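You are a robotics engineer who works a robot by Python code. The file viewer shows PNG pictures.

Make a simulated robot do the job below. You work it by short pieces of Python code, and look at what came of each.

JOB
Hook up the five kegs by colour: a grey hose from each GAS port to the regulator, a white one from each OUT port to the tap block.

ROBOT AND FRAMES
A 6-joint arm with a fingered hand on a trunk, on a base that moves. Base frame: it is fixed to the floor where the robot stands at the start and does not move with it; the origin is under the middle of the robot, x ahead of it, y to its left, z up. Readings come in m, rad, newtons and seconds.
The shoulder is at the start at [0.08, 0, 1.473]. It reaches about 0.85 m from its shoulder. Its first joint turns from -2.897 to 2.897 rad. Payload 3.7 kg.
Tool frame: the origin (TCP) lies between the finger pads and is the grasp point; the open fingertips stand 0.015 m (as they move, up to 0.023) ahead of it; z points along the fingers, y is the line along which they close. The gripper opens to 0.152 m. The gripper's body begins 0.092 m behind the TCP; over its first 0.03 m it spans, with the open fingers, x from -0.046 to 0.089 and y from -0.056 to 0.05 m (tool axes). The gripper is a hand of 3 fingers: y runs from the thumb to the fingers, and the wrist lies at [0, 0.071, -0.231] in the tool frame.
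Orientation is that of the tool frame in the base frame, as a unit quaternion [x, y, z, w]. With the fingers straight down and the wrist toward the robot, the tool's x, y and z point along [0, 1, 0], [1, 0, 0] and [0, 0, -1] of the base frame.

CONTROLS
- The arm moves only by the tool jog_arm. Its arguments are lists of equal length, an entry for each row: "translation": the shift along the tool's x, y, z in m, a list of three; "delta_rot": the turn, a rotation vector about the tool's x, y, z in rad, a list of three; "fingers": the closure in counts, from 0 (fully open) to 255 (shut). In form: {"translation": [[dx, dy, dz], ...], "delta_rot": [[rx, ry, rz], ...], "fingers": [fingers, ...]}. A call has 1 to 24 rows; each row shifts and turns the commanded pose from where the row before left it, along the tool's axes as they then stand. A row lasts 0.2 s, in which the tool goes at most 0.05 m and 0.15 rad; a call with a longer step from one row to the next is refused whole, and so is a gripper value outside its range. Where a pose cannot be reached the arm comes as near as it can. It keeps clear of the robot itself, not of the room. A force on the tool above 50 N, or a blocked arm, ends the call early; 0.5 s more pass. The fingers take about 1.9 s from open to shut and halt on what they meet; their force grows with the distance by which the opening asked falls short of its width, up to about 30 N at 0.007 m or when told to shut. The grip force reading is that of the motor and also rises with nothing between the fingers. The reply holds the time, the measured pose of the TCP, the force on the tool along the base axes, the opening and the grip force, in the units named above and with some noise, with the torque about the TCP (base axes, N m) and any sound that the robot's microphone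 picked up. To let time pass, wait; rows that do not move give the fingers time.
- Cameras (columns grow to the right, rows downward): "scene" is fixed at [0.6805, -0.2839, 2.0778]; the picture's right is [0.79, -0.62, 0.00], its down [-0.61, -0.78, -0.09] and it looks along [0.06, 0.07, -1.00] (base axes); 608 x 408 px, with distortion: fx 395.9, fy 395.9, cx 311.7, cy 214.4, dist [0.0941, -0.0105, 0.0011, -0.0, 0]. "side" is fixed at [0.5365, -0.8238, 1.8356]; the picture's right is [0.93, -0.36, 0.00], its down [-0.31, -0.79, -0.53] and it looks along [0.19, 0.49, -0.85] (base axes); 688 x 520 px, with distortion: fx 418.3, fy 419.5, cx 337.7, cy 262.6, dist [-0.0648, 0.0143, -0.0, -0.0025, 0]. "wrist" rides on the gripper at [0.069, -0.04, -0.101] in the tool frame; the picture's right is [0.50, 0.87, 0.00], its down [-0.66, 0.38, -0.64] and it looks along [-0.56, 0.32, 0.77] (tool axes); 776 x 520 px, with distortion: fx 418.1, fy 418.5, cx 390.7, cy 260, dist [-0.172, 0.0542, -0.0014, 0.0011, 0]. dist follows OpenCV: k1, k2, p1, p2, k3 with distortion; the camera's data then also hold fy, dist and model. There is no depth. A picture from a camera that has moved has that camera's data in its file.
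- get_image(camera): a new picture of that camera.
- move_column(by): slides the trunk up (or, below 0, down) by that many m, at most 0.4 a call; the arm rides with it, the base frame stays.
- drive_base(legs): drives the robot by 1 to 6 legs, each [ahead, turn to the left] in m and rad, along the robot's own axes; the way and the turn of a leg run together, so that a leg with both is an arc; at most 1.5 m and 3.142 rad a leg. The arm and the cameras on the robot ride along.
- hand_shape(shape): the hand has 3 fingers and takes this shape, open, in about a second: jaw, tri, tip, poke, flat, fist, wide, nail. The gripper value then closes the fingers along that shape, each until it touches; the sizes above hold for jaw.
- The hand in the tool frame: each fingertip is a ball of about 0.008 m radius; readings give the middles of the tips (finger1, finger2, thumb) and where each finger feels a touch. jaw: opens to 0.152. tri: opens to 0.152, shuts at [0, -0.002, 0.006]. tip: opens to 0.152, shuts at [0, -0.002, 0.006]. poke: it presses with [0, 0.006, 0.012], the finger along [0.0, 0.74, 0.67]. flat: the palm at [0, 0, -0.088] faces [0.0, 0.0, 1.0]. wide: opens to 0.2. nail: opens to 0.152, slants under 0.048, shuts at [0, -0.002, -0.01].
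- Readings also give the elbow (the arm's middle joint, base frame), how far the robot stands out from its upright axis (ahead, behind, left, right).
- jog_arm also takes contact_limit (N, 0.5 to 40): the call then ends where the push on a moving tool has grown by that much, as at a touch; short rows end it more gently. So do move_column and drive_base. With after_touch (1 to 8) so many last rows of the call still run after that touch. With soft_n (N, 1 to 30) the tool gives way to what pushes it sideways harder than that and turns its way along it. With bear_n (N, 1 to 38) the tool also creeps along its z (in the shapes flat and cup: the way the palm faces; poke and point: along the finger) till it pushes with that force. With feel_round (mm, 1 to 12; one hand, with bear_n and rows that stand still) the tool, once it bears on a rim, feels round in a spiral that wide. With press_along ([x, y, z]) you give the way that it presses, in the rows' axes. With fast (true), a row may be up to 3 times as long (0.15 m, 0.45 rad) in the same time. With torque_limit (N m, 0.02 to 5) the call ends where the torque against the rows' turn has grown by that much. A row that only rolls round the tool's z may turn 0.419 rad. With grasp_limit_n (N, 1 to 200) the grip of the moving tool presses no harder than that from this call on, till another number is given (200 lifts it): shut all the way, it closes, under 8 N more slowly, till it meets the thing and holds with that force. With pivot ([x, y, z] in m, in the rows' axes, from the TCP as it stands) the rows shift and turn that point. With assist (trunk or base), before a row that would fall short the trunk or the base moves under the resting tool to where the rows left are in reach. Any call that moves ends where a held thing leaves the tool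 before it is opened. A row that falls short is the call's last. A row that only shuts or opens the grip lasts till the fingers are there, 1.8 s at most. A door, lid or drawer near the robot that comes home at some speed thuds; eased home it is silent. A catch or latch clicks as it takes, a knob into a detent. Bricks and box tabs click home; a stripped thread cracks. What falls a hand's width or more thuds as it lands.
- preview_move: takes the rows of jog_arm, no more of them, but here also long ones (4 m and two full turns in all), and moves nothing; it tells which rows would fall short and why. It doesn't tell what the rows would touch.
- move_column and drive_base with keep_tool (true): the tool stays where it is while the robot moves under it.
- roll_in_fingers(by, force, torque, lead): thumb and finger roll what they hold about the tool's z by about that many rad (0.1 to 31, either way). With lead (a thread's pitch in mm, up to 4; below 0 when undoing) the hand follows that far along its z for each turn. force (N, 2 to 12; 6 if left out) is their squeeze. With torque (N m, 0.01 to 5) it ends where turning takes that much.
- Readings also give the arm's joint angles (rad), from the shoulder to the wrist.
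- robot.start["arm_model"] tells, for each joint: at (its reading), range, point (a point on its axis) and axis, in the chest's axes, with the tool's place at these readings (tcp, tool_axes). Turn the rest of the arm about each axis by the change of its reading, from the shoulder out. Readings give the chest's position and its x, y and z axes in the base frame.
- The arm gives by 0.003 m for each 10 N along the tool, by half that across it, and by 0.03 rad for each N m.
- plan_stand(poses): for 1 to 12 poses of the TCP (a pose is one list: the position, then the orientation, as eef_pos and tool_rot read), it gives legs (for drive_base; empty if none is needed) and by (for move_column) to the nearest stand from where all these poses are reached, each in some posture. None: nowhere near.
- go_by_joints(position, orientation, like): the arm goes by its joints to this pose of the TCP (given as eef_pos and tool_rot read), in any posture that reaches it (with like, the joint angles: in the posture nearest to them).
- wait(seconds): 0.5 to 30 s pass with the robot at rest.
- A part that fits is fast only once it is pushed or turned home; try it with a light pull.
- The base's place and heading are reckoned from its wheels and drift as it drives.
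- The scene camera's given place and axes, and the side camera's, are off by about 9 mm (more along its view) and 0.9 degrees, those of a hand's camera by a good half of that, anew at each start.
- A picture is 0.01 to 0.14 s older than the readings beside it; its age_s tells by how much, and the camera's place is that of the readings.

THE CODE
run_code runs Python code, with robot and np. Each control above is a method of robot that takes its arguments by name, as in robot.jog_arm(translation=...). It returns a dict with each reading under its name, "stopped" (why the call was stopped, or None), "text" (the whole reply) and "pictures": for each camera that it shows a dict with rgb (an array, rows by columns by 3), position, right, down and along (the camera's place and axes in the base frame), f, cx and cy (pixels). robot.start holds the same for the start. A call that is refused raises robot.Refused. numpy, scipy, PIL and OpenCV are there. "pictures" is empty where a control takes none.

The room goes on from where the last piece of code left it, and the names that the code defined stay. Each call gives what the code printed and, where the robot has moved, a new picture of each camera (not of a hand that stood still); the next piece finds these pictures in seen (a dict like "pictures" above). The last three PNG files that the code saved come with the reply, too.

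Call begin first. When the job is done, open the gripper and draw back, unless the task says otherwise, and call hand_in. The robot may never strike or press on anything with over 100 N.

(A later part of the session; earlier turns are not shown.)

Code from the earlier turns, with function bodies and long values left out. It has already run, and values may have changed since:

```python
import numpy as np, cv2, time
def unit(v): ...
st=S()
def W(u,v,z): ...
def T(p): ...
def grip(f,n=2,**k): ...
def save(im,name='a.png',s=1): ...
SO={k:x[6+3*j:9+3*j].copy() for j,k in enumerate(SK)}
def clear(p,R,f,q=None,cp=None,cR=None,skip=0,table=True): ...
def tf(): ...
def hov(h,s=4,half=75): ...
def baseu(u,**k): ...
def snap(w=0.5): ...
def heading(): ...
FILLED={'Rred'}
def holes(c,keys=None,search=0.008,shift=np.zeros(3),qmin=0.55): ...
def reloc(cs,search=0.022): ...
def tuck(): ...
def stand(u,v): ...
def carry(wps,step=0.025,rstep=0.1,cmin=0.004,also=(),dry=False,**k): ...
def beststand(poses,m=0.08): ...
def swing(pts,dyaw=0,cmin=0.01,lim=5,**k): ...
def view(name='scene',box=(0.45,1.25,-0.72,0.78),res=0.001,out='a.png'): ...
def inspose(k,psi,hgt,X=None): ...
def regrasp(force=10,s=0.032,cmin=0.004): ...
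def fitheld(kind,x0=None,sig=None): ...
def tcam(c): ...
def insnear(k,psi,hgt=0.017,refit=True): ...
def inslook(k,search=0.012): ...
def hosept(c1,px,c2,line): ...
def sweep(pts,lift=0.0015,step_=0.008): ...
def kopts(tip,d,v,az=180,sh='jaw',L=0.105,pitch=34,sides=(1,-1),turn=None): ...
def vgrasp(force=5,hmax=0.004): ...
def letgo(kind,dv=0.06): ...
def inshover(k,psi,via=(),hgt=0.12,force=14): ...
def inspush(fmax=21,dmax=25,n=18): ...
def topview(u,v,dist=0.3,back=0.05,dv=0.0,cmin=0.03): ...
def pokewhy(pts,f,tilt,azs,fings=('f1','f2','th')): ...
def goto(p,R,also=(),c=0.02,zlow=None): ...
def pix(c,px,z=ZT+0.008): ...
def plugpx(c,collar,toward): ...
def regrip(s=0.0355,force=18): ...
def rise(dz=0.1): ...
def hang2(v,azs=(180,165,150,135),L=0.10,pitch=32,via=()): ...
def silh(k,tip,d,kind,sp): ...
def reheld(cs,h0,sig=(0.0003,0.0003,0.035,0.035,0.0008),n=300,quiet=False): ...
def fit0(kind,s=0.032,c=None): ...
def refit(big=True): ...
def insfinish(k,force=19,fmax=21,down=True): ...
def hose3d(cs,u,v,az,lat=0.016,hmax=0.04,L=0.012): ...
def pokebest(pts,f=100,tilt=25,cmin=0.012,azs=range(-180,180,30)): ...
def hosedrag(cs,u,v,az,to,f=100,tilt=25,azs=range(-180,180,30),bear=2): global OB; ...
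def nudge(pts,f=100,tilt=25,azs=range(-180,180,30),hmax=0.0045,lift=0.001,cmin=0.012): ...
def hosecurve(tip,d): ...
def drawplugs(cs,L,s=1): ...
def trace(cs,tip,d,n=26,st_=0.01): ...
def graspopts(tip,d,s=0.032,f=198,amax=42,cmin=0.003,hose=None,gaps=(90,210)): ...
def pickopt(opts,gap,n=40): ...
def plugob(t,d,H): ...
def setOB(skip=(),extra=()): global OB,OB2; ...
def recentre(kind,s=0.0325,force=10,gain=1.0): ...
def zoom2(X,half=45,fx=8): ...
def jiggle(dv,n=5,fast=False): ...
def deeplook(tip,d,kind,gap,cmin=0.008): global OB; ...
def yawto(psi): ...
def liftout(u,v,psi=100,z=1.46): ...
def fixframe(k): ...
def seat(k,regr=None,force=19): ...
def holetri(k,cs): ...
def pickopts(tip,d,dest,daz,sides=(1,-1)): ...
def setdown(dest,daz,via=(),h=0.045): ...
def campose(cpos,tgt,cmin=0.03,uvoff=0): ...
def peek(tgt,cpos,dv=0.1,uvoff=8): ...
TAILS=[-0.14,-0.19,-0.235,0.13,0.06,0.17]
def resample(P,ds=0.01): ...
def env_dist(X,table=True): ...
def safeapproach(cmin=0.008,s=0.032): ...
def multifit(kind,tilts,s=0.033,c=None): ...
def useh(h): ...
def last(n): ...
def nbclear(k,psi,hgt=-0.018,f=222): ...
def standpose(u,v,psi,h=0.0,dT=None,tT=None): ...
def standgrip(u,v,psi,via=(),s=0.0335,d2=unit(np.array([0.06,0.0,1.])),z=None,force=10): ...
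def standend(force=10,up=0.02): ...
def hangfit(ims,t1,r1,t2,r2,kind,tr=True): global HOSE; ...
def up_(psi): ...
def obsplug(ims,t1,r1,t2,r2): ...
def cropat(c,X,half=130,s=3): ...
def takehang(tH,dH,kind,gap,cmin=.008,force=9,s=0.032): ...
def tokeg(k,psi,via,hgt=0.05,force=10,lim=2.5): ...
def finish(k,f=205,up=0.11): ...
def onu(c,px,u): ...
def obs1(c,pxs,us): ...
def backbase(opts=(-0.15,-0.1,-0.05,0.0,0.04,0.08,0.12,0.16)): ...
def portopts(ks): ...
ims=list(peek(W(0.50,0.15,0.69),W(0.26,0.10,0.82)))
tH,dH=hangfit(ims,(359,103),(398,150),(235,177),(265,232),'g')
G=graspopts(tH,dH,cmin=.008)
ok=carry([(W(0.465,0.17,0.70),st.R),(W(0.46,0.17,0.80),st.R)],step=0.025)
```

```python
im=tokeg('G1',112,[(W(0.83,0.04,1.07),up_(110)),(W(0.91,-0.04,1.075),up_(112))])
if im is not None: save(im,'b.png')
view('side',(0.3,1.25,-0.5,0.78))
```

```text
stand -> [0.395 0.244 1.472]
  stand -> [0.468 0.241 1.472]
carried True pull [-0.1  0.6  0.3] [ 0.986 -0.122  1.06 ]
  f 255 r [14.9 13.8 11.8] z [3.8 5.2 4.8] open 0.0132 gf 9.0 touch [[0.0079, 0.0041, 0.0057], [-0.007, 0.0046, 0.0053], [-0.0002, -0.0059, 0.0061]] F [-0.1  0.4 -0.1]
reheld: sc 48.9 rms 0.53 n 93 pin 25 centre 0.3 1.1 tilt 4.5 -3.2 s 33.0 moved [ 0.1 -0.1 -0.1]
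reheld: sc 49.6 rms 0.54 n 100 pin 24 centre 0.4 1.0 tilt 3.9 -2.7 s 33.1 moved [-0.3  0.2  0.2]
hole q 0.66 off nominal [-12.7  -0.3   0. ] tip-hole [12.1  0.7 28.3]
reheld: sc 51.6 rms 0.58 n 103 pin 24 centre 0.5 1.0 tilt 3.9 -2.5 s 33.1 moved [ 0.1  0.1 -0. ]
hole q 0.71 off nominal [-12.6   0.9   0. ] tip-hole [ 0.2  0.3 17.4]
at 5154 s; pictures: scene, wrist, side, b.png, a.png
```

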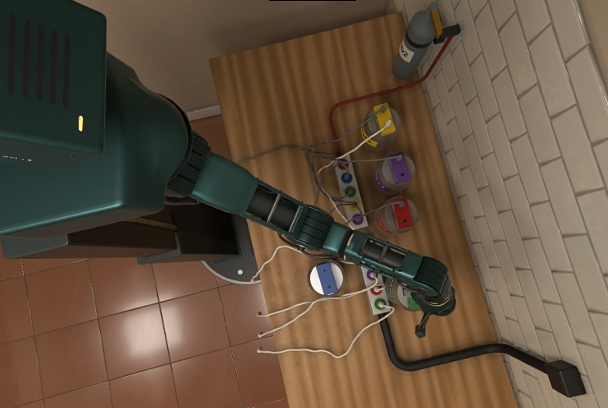

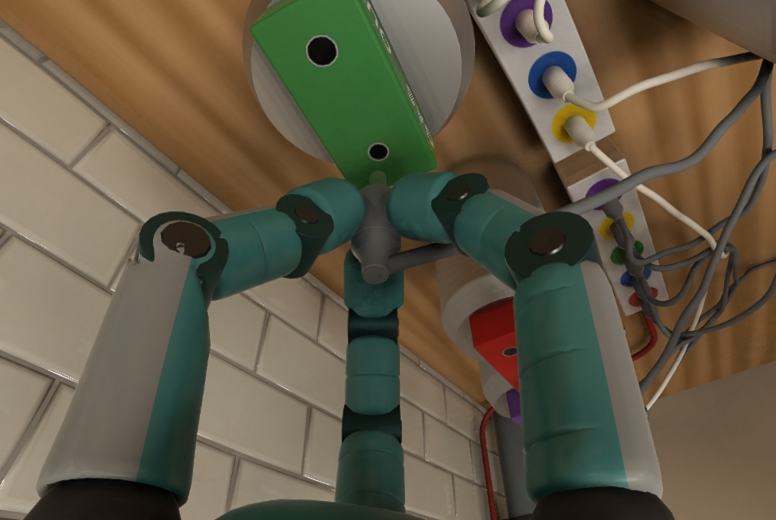

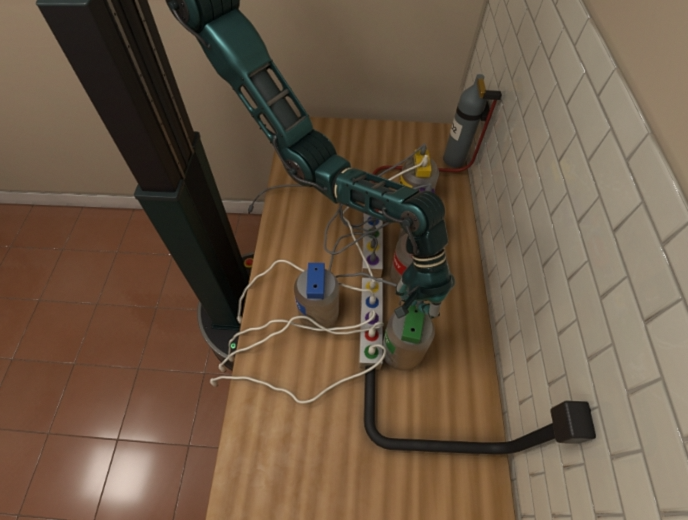

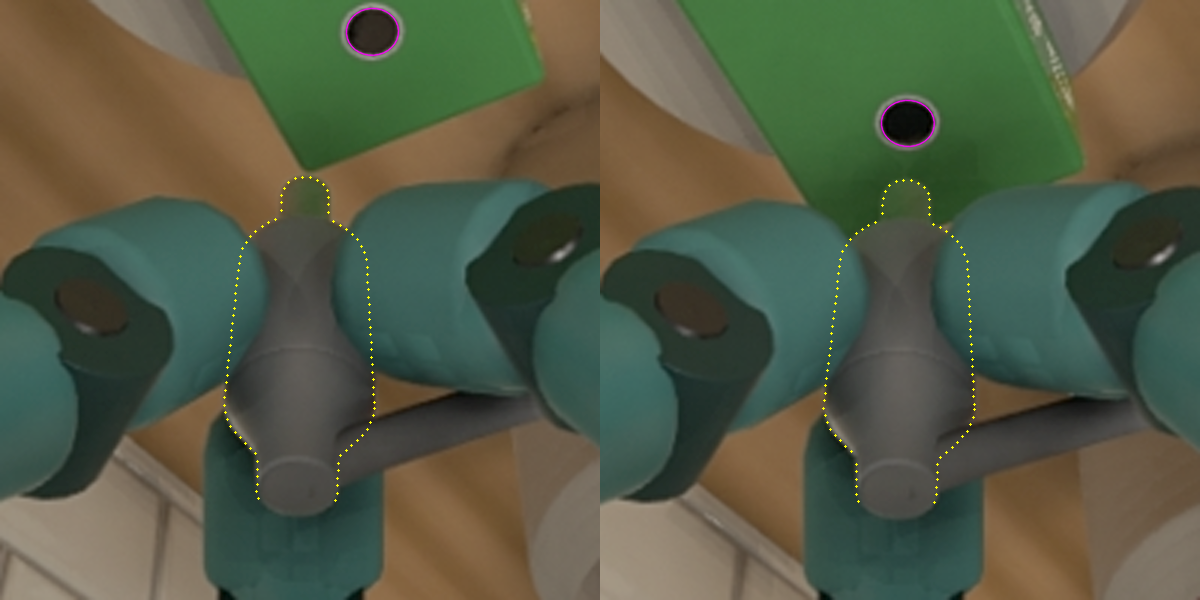

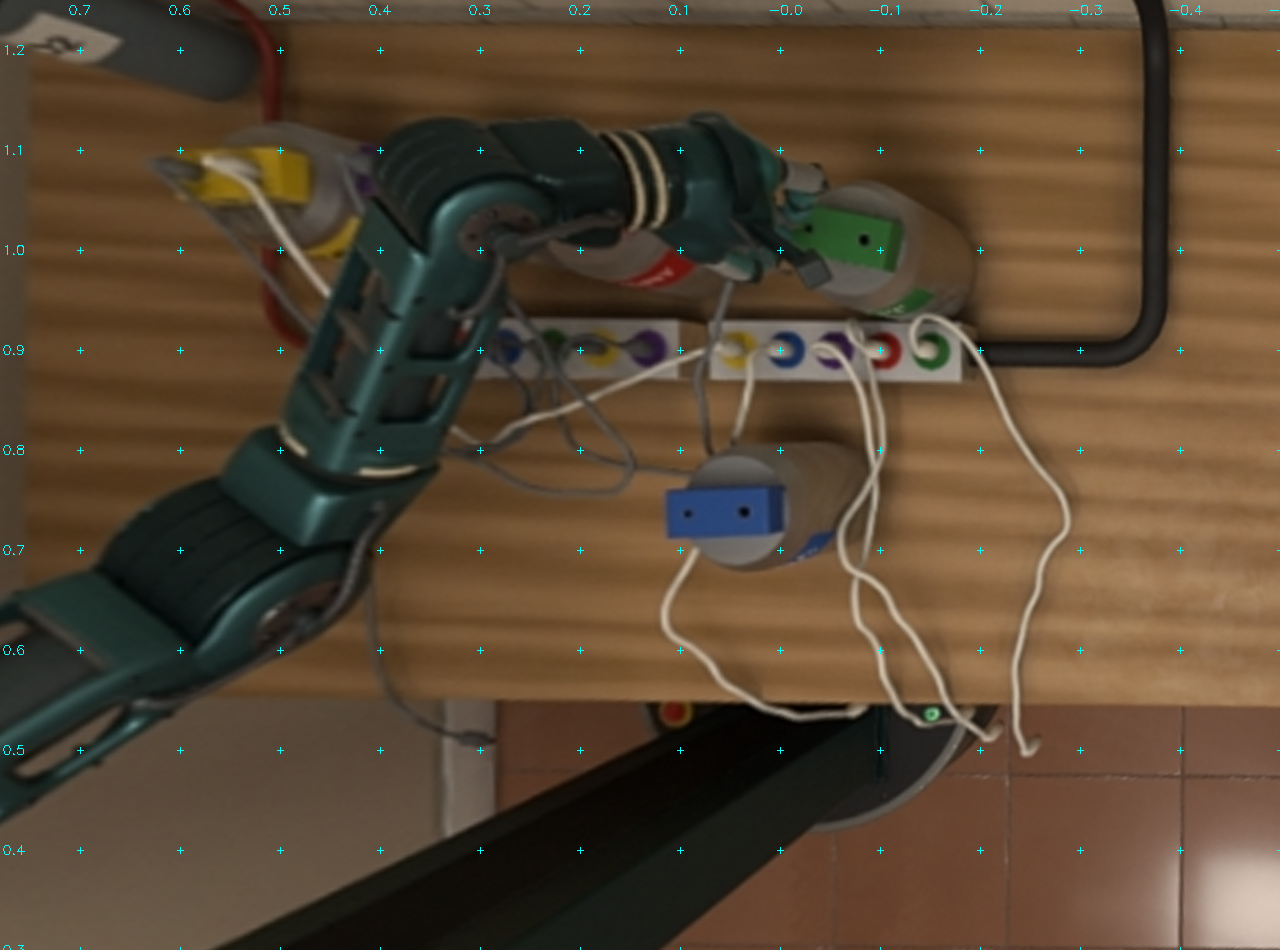

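```python
ok=finish('G1')
view('side',(0.3,1.25,-0.5,0.78))
```

```text
left [0.9 0.6 1. ]
STOPPED: stopped in row 7: the force on the tool changed by as much as was asked; th
tip-hole [-0.  -1.5 -3.7] F [ 0.   0.3 -0.2] touch [[8.0, 4.3, 4.8], [-6.4, 5.1, 4.2], [0.2, -5.4, 5.8]]
3.7:2(0) 4.1:4(0) 6.6:4(0) 7.7:4(1) 8.5:4(1) 8.9:6(1) 10.3:8(1)
tip-hole [  0.1  -2.3 -10.2] F [-0.6  1.2  7.7] touch [[7.3, 3.6, 4.9], [-7.3, 5.4, 5.1], [0.3, -6.2, 4.3]]
  >> heard: snap
11.2:8(1) 12.5:10(1) 12.7:12(2) 13.2:13(1) 15.8:10(1) 16.2:11(1) 16.3:13(2) 17.4:16(1)
tip-hole [ -0.3  -1.6 -16.7] F [-0.5  0.9 16.2] touch [[8.4, 3.9, 4.5], [-5.7, 4.8, 4.8], [0.9, -5.9, 4.9]]
seated True
  unload depth 15.5 F [-0.6  0.1 -0.1]
  unload depth 16.1 F [-0.7  0.7 -3.8]
  unload depth 16.3 F [ 0.6 -1.2 -0.3]
pull test ok ['G1', 'P1', 'R1', 'Rblue', 'Rgreen', 'Rpurple', 'Rred', 'Ryellow', 'Tblue', 'Tgreen', 'Tpurple', 'Tred', 'Tyellow', 'Y1', 'Y2']
at 5201 s; pictures: scene, wrist, side, a.png
```

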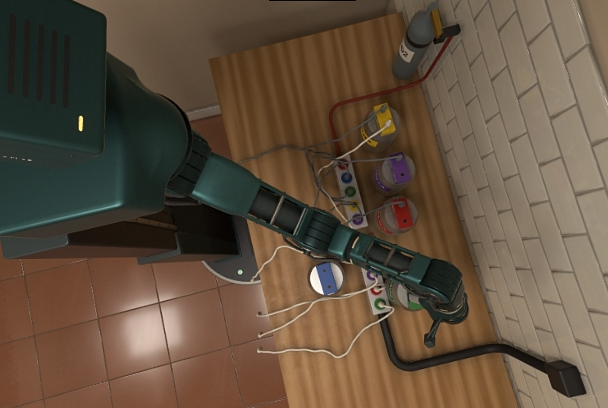

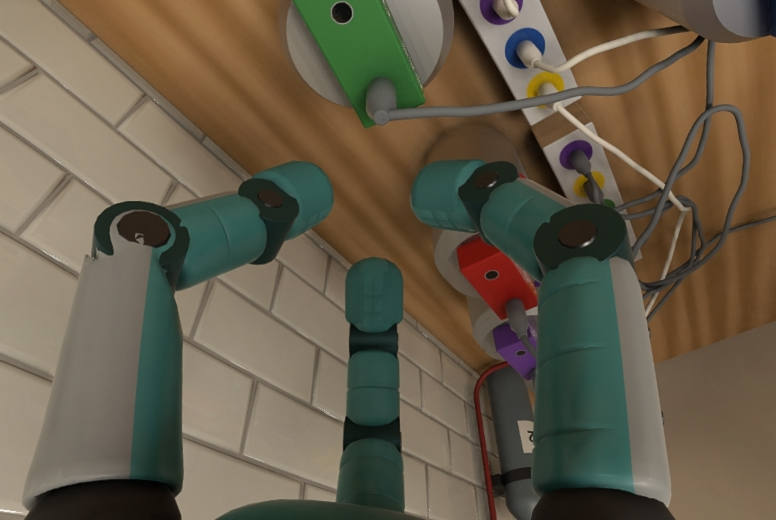

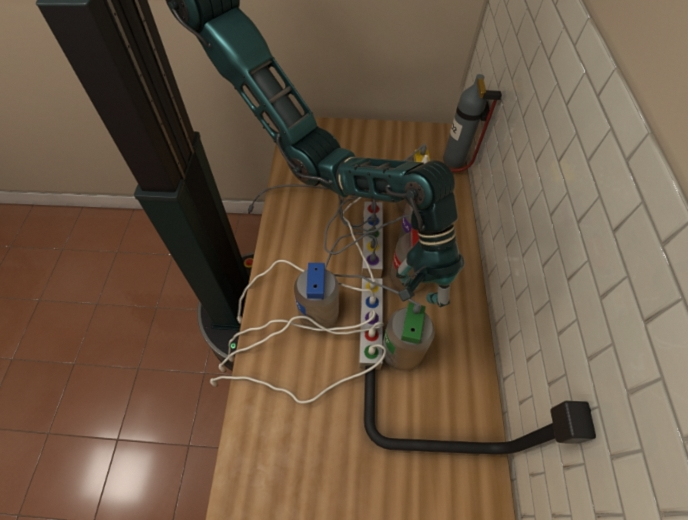

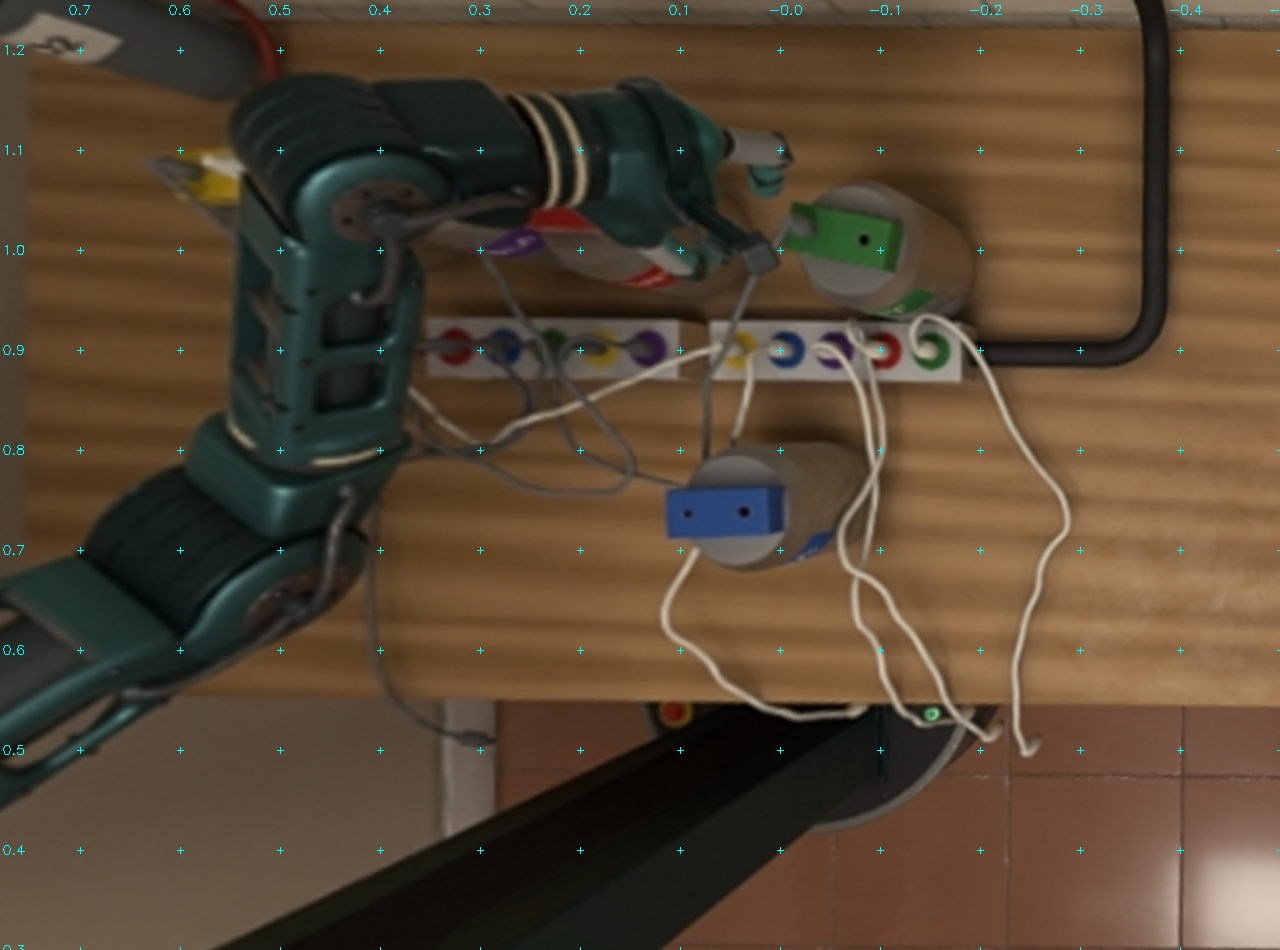

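```python
print(FILLED, TAILS)
for n in ['reloc','topview','peek','hangfit','takehang','graspopts','pickopt','tokeg','finish','carry','backbase','swing','stand','baseu','tuck','nbclear','portopts','refit']:
    try:
        last(n)
    except Exception as e:
        print(n,'ERR',e)
```

```text
{'Rred', 'Tblue', 'Tpurple', 'G1', 'Tred', 'P1', 'Rblue', 'R1', 'Tyellow', 'Y1', 'Y2', 'Tgreen', 'Rgreen', 'Rpurple', 'Ryellow'} [-0.14, -0.19, -0.235, 0.01, 0.39]
at 5201 s; pictures: none, as the robot has not moved
```

```python
for n in ['reloc','topview','peek','hangfit','takehang','graspopts','pickopt','tokeg','finish','carry','backbase','swing','stand','baseu','tuck','nbclear','portopts','refit']:
    try:
        r=last(n)
        print(r)
    except Exception as e:
        print(n,'ERR',e)
```

```text
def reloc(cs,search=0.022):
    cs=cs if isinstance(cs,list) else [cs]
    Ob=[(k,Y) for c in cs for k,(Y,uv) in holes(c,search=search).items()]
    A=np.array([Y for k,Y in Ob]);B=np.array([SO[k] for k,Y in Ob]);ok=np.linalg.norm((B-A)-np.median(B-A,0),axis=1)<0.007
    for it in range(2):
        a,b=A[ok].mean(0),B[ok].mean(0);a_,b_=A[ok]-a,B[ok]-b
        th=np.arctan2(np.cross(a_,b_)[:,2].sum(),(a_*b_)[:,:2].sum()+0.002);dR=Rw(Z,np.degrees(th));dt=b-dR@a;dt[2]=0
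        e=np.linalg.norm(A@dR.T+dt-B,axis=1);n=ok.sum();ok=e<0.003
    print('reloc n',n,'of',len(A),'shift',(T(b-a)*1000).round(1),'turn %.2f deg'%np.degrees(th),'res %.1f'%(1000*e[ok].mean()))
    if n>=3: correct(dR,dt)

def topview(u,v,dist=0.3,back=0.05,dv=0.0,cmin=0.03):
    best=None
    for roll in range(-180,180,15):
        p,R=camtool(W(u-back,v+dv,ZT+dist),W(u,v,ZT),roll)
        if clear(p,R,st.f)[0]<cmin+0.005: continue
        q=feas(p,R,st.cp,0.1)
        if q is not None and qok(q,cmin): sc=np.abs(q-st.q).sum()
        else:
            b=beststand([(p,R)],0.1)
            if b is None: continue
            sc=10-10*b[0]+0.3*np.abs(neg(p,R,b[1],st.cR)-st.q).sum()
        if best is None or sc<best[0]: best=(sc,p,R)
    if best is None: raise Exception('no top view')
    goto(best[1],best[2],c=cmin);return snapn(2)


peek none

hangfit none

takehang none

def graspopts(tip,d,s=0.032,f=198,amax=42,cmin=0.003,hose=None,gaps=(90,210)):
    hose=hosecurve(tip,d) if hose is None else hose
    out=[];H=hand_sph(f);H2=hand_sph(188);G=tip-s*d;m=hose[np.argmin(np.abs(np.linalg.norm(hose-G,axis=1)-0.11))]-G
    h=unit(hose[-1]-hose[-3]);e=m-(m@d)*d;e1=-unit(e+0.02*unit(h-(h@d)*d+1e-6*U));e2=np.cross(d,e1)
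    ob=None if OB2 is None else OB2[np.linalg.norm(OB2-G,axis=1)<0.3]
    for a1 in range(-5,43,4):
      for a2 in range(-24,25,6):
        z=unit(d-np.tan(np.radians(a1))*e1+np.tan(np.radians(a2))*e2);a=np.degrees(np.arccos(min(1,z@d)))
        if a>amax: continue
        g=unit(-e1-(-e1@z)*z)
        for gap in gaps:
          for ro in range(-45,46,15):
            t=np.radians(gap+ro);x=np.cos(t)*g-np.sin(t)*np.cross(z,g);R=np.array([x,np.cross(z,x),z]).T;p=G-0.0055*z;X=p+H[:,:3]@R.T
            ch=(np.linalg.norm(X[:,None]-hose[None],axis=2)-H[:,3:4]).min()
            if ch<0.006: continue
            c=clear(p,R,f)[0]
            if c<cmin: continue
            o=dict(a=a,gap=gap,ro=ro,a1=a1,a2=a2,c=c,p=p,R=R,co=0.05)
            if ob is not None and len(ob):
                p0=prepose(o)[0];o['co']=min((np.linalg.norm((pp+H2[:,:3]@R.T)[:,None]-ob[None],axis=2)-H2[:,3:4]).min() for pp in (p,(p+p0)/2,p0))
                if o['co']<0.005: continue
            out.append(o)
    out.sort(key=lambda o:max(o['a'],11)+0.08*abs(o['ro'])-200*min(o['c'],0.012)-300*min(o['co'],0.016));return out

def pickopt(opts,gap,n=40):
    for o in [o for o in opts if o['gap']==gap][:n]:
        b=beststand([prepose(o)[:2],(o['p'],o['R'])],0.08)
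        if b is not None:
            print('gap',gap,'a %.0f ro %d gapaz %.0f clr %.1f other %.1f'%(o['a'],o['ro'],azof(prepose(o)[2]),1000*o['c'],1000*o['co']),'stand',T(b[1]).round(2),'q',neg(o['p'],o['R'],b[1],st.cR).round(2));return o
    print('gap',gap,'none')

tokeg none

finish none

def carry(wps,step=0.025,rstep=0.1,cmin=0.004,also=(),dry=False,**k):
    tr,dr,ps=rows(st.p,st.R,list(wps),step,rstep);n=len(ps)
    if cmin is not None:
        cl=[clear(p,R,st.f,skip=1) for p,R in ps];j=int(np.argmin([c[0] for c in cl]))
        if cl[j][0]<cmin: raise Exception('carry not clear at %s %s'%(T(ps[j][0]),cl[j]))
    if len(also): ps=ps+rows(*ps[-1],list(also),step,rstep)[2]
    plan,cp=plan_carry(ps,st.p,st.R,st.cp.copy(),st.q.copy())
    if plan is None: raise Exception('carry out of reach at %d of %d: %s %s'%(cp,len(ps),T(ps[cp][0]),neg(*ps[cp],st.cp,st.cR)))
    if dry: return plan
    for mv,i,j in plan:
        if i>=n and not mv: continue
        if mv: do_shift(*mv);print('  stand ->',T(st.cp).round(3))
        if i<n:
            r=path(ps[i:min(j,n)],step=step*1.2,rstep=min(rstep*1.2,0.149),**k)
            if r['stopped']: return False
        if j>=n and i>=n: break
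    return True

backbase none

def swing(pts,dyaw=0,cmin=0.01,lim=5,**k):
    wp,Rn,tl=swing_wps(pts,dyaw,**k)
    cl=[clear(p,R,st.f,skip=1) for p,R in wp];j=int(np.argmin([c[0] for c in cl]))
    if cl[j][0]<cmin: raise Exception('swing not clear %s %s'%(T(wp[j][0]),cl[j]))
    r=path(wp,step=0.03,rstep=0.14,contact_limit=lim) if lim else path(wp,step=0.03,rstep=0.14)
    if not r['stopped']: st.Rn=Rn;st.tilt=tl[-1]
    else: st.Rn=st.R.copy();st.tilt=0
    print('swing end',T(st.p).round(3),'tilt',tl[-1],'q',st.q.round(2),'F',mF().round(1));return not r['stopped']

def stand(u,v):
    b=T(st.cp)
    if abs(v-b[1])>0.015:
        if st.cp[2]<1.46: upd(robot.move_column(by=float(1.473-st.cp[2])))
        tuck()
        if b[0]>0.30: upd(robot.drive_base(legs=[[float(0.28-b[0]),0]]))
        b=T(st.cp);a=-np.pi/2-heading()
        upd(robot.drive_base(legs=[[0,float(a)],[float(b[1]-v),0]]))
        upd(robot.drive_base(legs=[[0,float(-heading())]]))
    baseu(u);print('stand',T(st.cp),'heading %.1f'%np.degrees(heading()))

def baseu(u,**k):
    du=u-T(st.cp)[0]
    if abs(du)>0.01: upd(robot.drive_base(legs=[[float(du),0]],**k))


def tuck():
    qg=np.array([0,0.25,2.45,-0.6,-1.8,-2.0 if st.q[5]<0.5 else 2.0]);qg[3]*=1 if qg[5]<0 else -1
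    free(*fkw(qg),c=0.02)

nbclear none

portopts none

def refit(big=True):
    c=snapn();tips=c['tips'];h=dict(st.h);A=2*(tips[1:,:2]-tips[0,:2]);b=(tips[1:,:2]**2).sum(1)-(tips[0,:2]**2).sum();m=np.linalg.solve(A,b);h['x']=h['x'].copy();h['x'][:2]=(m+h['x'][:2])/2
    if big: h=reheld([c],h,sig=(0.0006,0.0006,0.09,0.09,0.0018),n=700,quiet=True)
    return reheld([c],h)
at 5201 s; pictures: none, as the robot has not moved
```

```python
import inspect
print(T(st.p),T(st.cp),np.degrees(heading()))
print({k:T(v).round(4) for k,v in SO.items()})
view('side',(0.3,1.25,-0.5,0.78))
```

```text
[ 0.9846 -0.1264  1.1039] [0.4813 0.2403 1.4721] -1.8853626429663923
{'Rred': array([0.8999, 0.2856, 0.8317]), 'Rblue': array([0.8993, 0.2397, 0.8313]), 'Rgreen': array([0.899 , 0.1937, 0.8311]), 'Ryellow': array([0.8986, 0.1477, 0.8313]), 'Rpurple': array([0.8981, 0.1017, 0.8314]), 'Tyellow': array([0.8972, 0.0157, 0.8315]), 'Tblue': array([ 0.8968, -0.0303,  0.8315]), 'Tpurple': array([ 0.8963, -0.0762,  0.8316]), 'Tred': array([ 0.896 , -0.1222,  0.8321]), 'Tgreen': array([ 0.8955, -0.1682,  0.8319]), 'Y1': array([1.0307, 0.3786, 0.9755]), 'Y2': array([1.0324, 0.333 , 0.975 ]), 'P1': array([1.0346, 0.2301, 0.9758]), 'P2': array([1.0351, 0.1841, 0.9752]), 'R1': array([1.0074, 0.1015, 0.9752]), 'R2': array([1.006 , 0.0556, 0.9753]), 'G1': array([ 0.9864, -0.1204,  0.9726]), 'G2': array([ 0.9759, -0.1652,  0.9758]), 'B1': array([ 0.7525, -0.0218,  0.9755]), 'B2': array([ 0.7546, -0.0675,  0.9758])}
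at 5201 s; pictures: a.png
```

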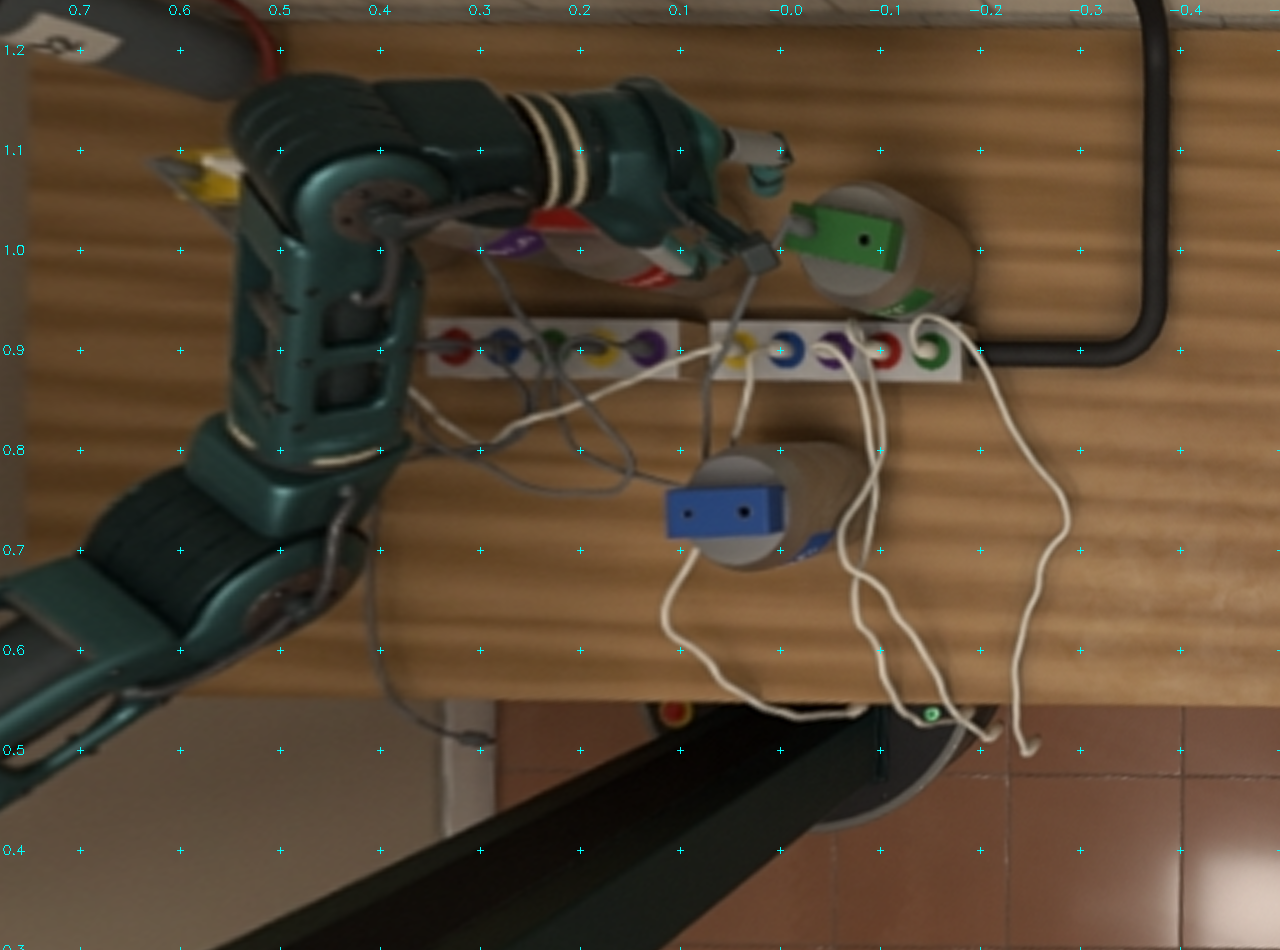

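```python
rise(0.06);grip(0,3)
c1=topview(0.80,-0.13,dist=0.42,back=0.03,dv=-0.08)
print(T(st.p),T(st.cp))
save(c1['rgb'],'a.png')
```

```text
[ 0.7759 -0.188   1.0748] [0.4811 0.2403 1.4721]
at 5207 s; pictures: scene, wrist, side, a.png
```

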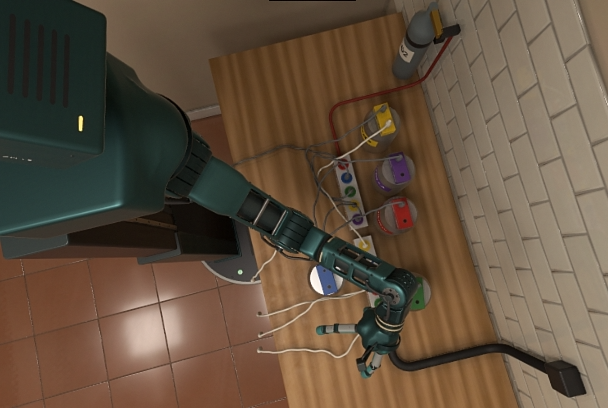

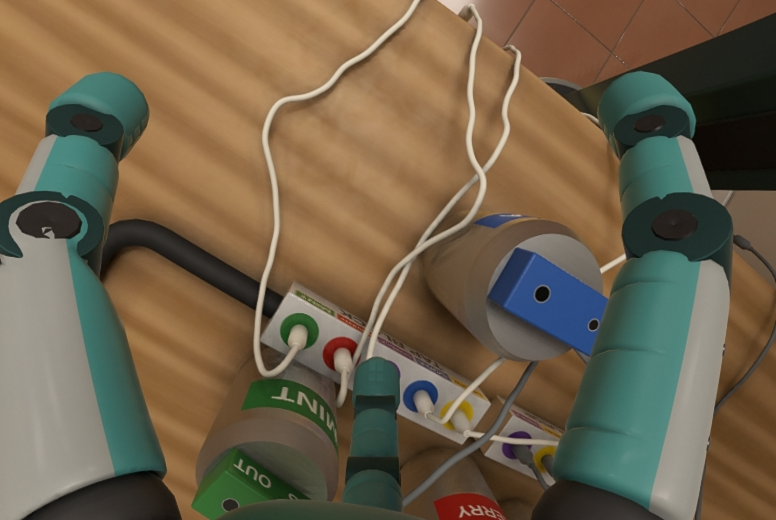

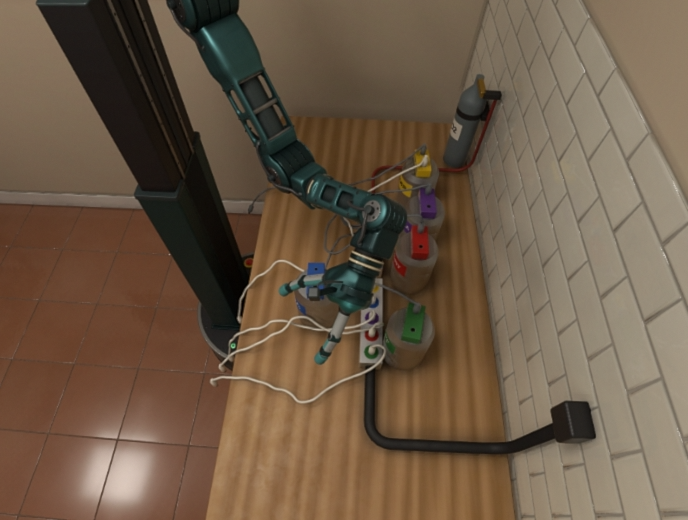

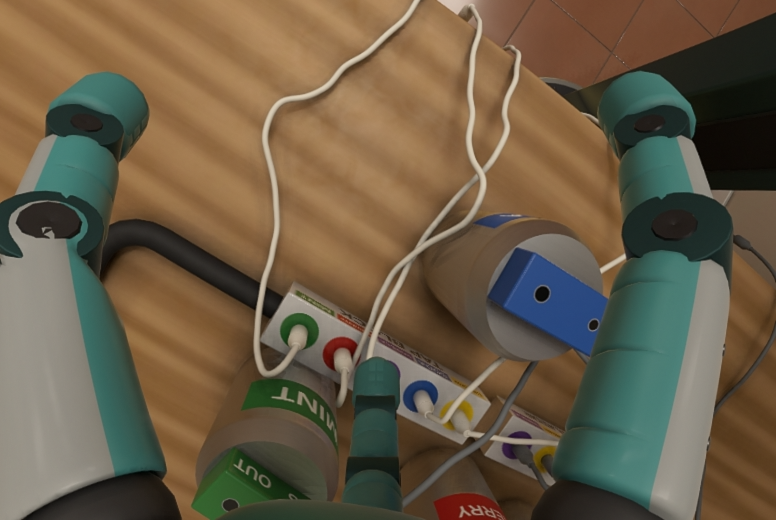

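```python
import cv2
a=cv2.resize(c1['rgb'][130:430,290:560],None,fx=3,fy=3,interpolation=cv2.INTER_CUBIC)
c2=topview(0.84,-0.11,dist=0.36,back=0.10,dv=-0.13)
print(T(st.p),T(st.cp))
save(a,'a.png');save(cv2.resize(c2['rgb'],None,fx=2,fy=2,interpolation=cv2.INTER_CUBIC),'b.png')
```

```text
[ 0.7695 -0.1985  1.0196] [0.4813 0.2403 1.4721]
at 5208 s; pictures: scene, wrist, side, a.png, b.png
```

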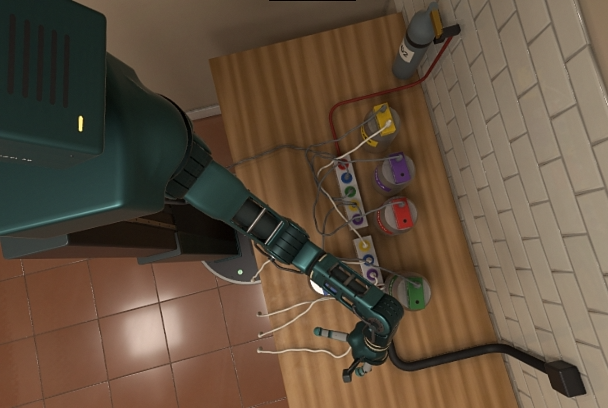

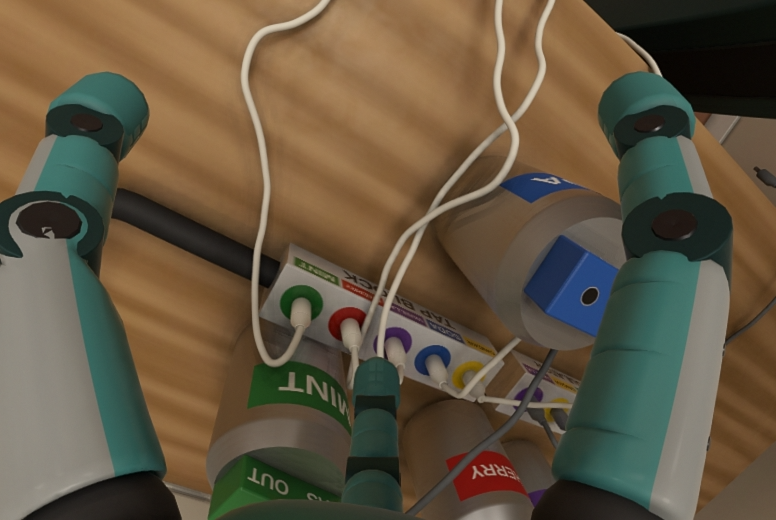

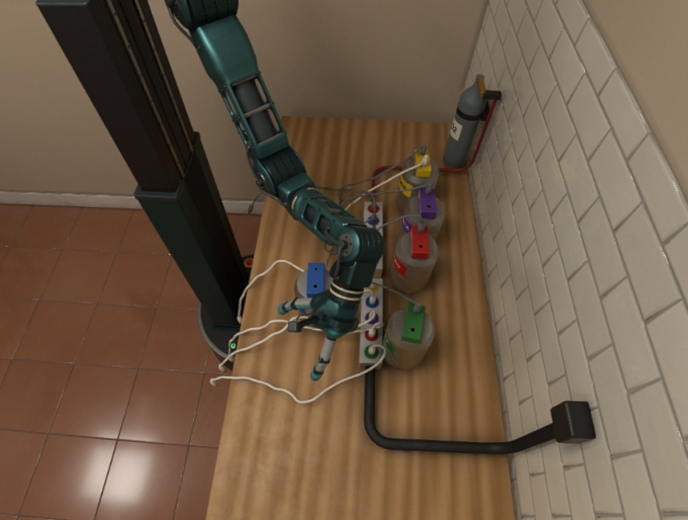

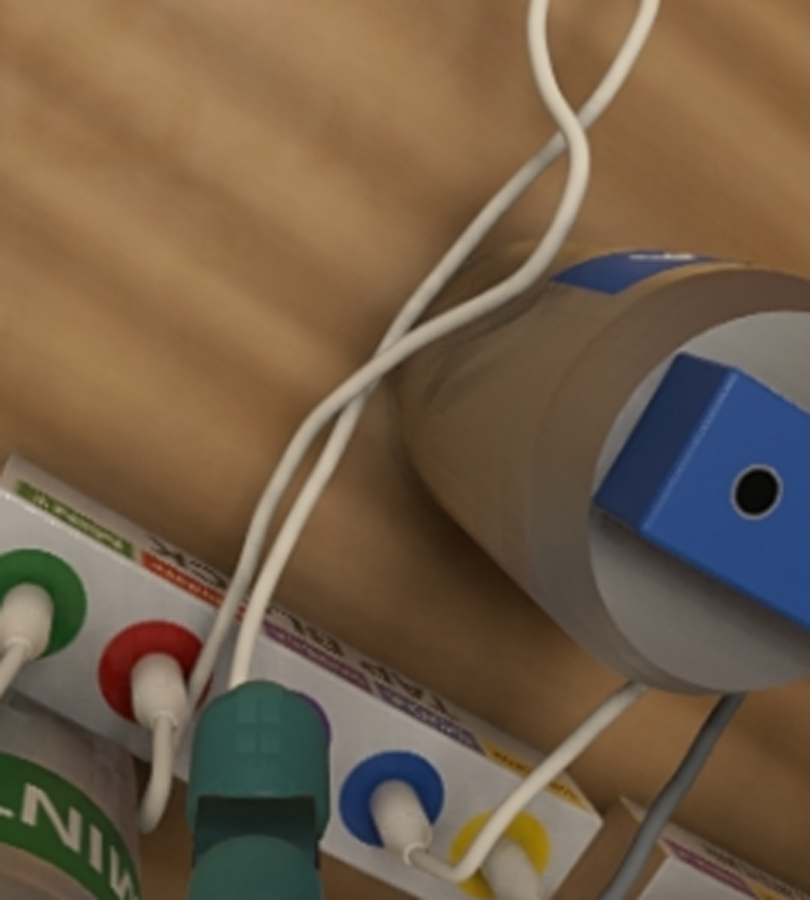

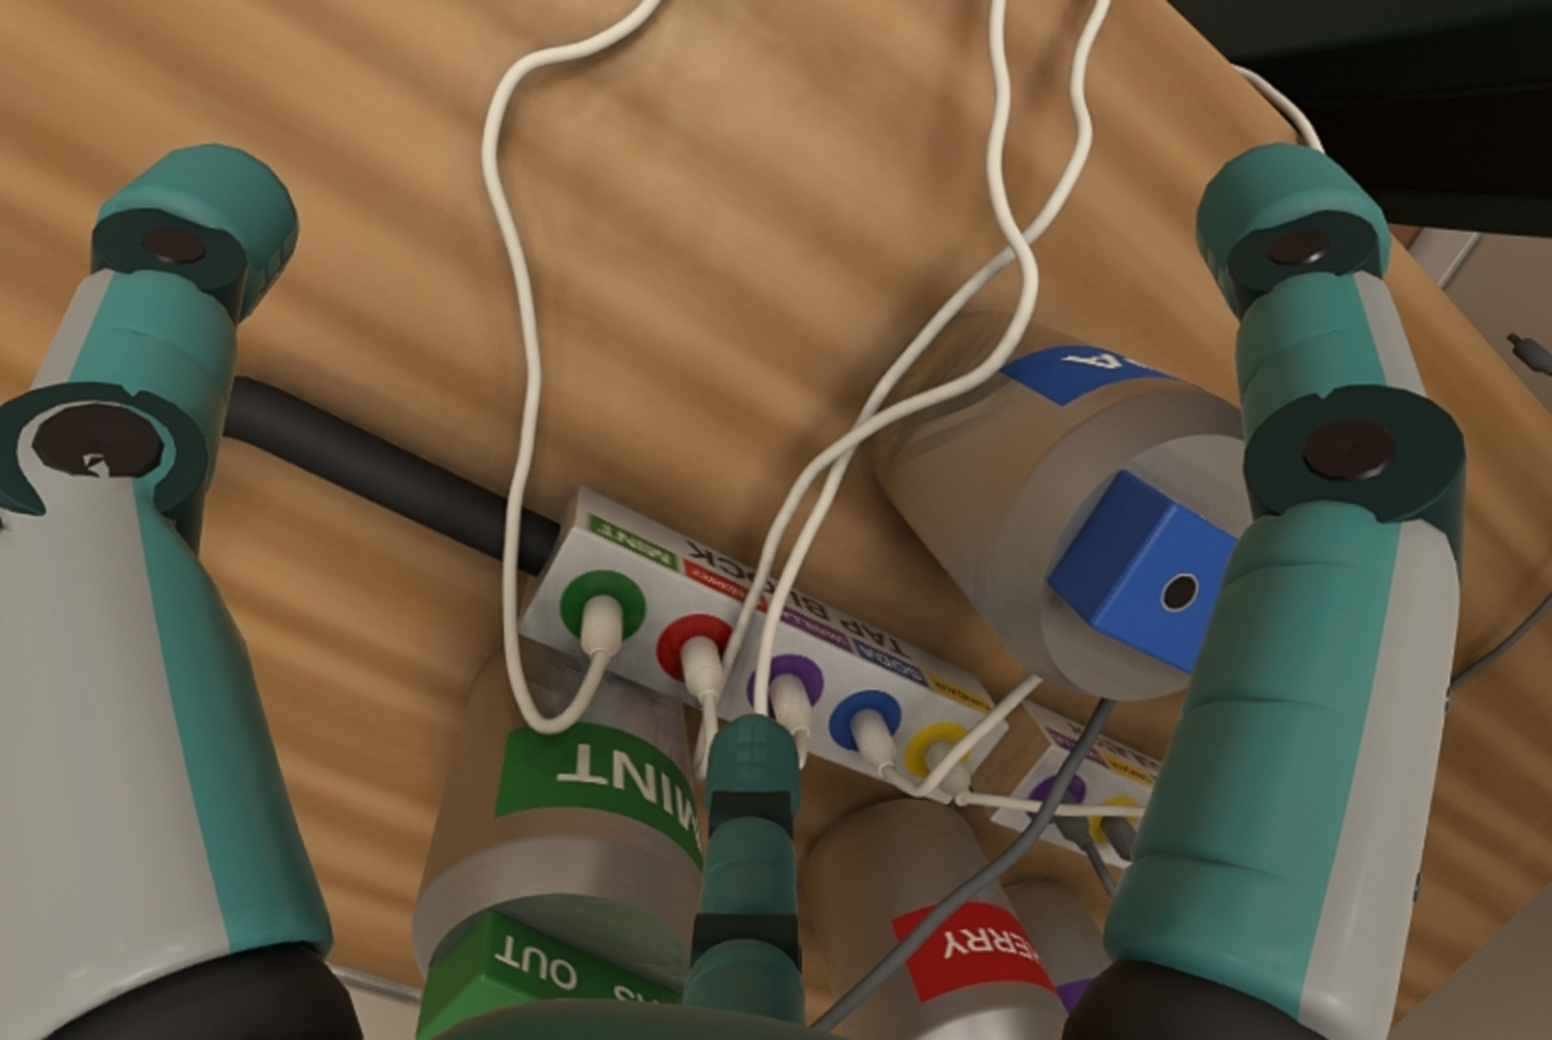

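```python
rise(0.10);tuck();baseu(0.25);stand(0.40,0.0)
cs=[topview(0.93,0.03,dist=0.50,back=0.08)]
print(T(st.p),T(st.cp))
print({k:T(v[0]).round(4) for k,v in holes(cs[0],search=0.03).items()})
save(cs[0]['rgb'],'a.png')
```

```text
stand [0.4025 0.0068 1.4718] heading 0.5
[0.8689 0.0273 1.1525] [0.3994 0.007  1.4714]
{'P2': array([1.0437, 0.1914, 0.9752]), 'R2': array([1.0133, 0.0629, 0.9753]), 'G2': array([ 0.9808, -0.1578,  0.9758]), 'B1': array([ 0.7587, -0.0119,  0.9755]), 'B2': array([ 0.7602, -0.0578,  0.9758])}
at 5233 s; pictures: scene, wrist, side, a.png
```

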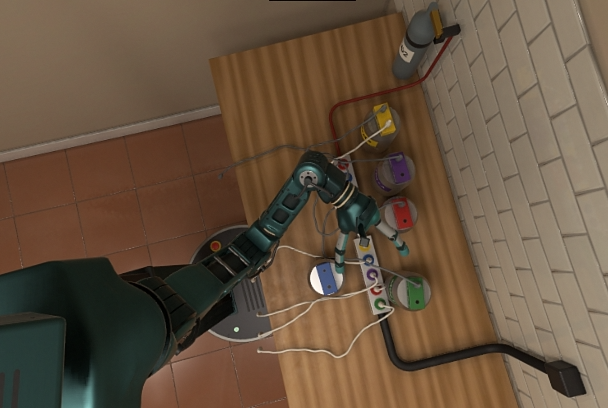

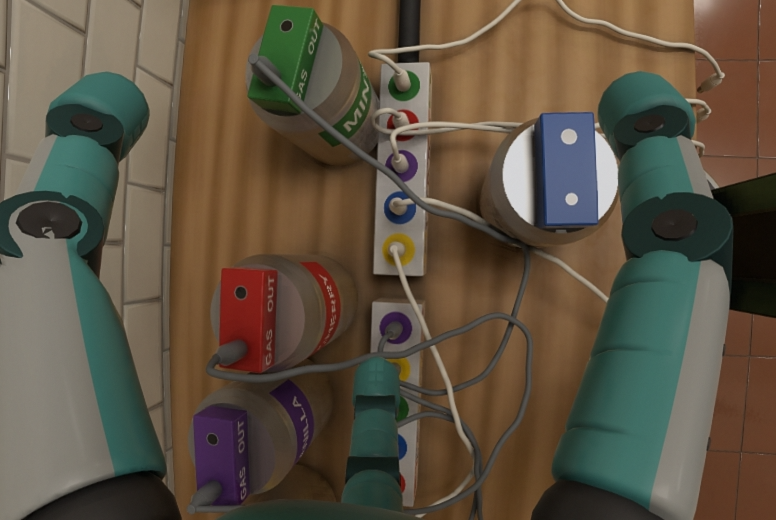

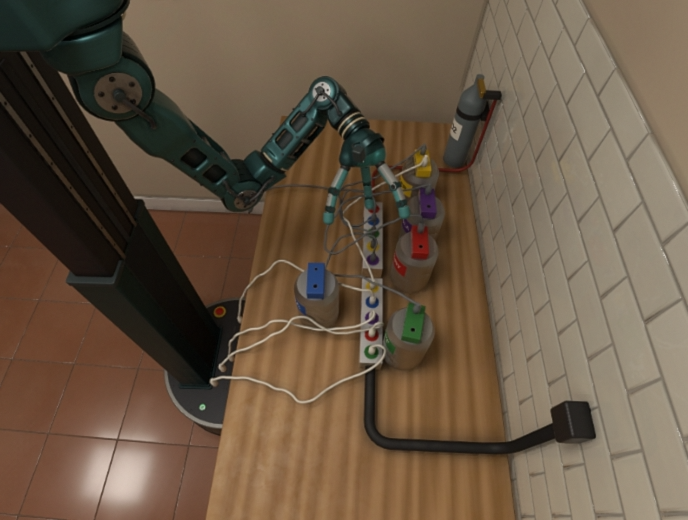

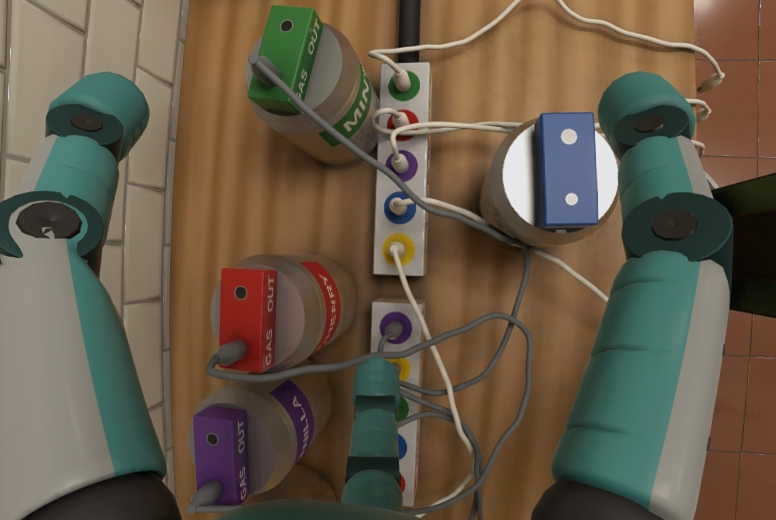

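```python
cs.append(topview(0.90,-0.06,dist=0.46,back=0.12,dv=0.03))
cs.append(topview(0.95,0.08,dist=0.46,back=0.05,dv=-0.03))
reloc(cs,search=0.03)
print(T(st.cp),np.degrees(heading()))
portopts(['G2','R2','P2','B1','B2'])
```

```text
reloc n 10 of 10 shift [-6.1 -8.2  0. ] turn 0.60 deg res 0.5
[ 0.393  -0.0064  1.472 ] 1.1458624632768197
G2 [(-180, 12), (-165, 19), (-150, 14), (-135, 6), (-120, 0), (-105, -6), (75, 21), (90, 17), (105, 10), (120, 4), (135, 1), (150, 1)]
R2 [(-150, 20), (-135, 12), (-120, 4), (-105, -3), (-90, -8), (-75, -1), (90, 21), (105, 14), (120, 7), (135, 2), (150, -1), (165, 1)]
P2 [(-180, 5), (-150, 19), (-135, 13), (-120, 5), (-105, -2), (-90, -9), (-75, -3), (120, 8), (135, 2), (150, -1), (165, 0)]
B1 [(-165, 99), (-150, 99), (-135, 99), (-120, 99), (-105, 99), (105, 99), (120, 99), (135, 99), (150, 99)]
B2 [(-165, 99), (-150, 99), (-135, 99), (-120, 99), (-105, 99), (90, 99), (105, 99), (120, 99), (135, 99), (150, 99)]
at 5236 s; pictures: scene, wrist, side
```

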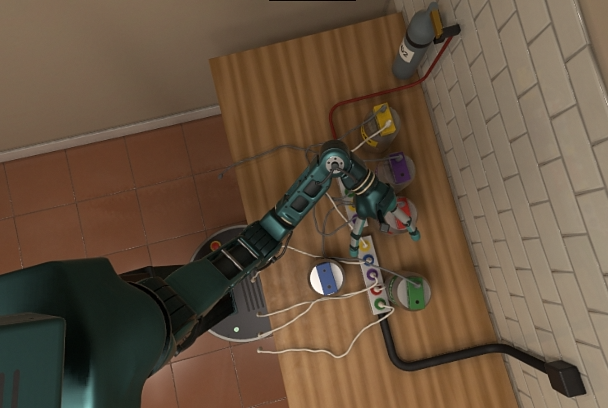

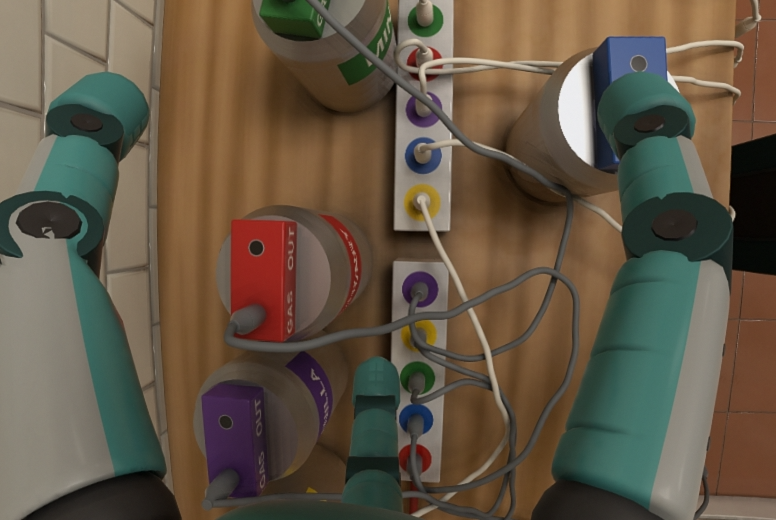

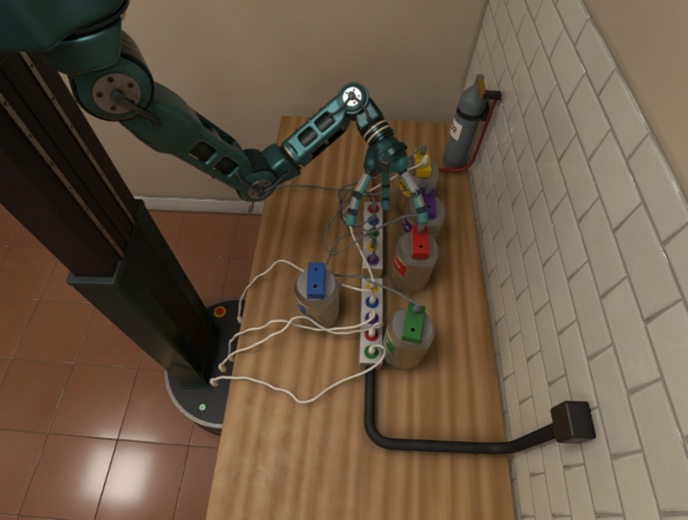

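```python
rise(0.06);tuck();baseu(0.0)
ims=list(peek(W(0.50,-0.21,0.70),W(0.26,-0.26,0.83)))
save(np.hstack([c['rgb'] for c in ims]),'a.png')
```

```text
at 5250 s; pictures: scene, wrist, side, a.png
```

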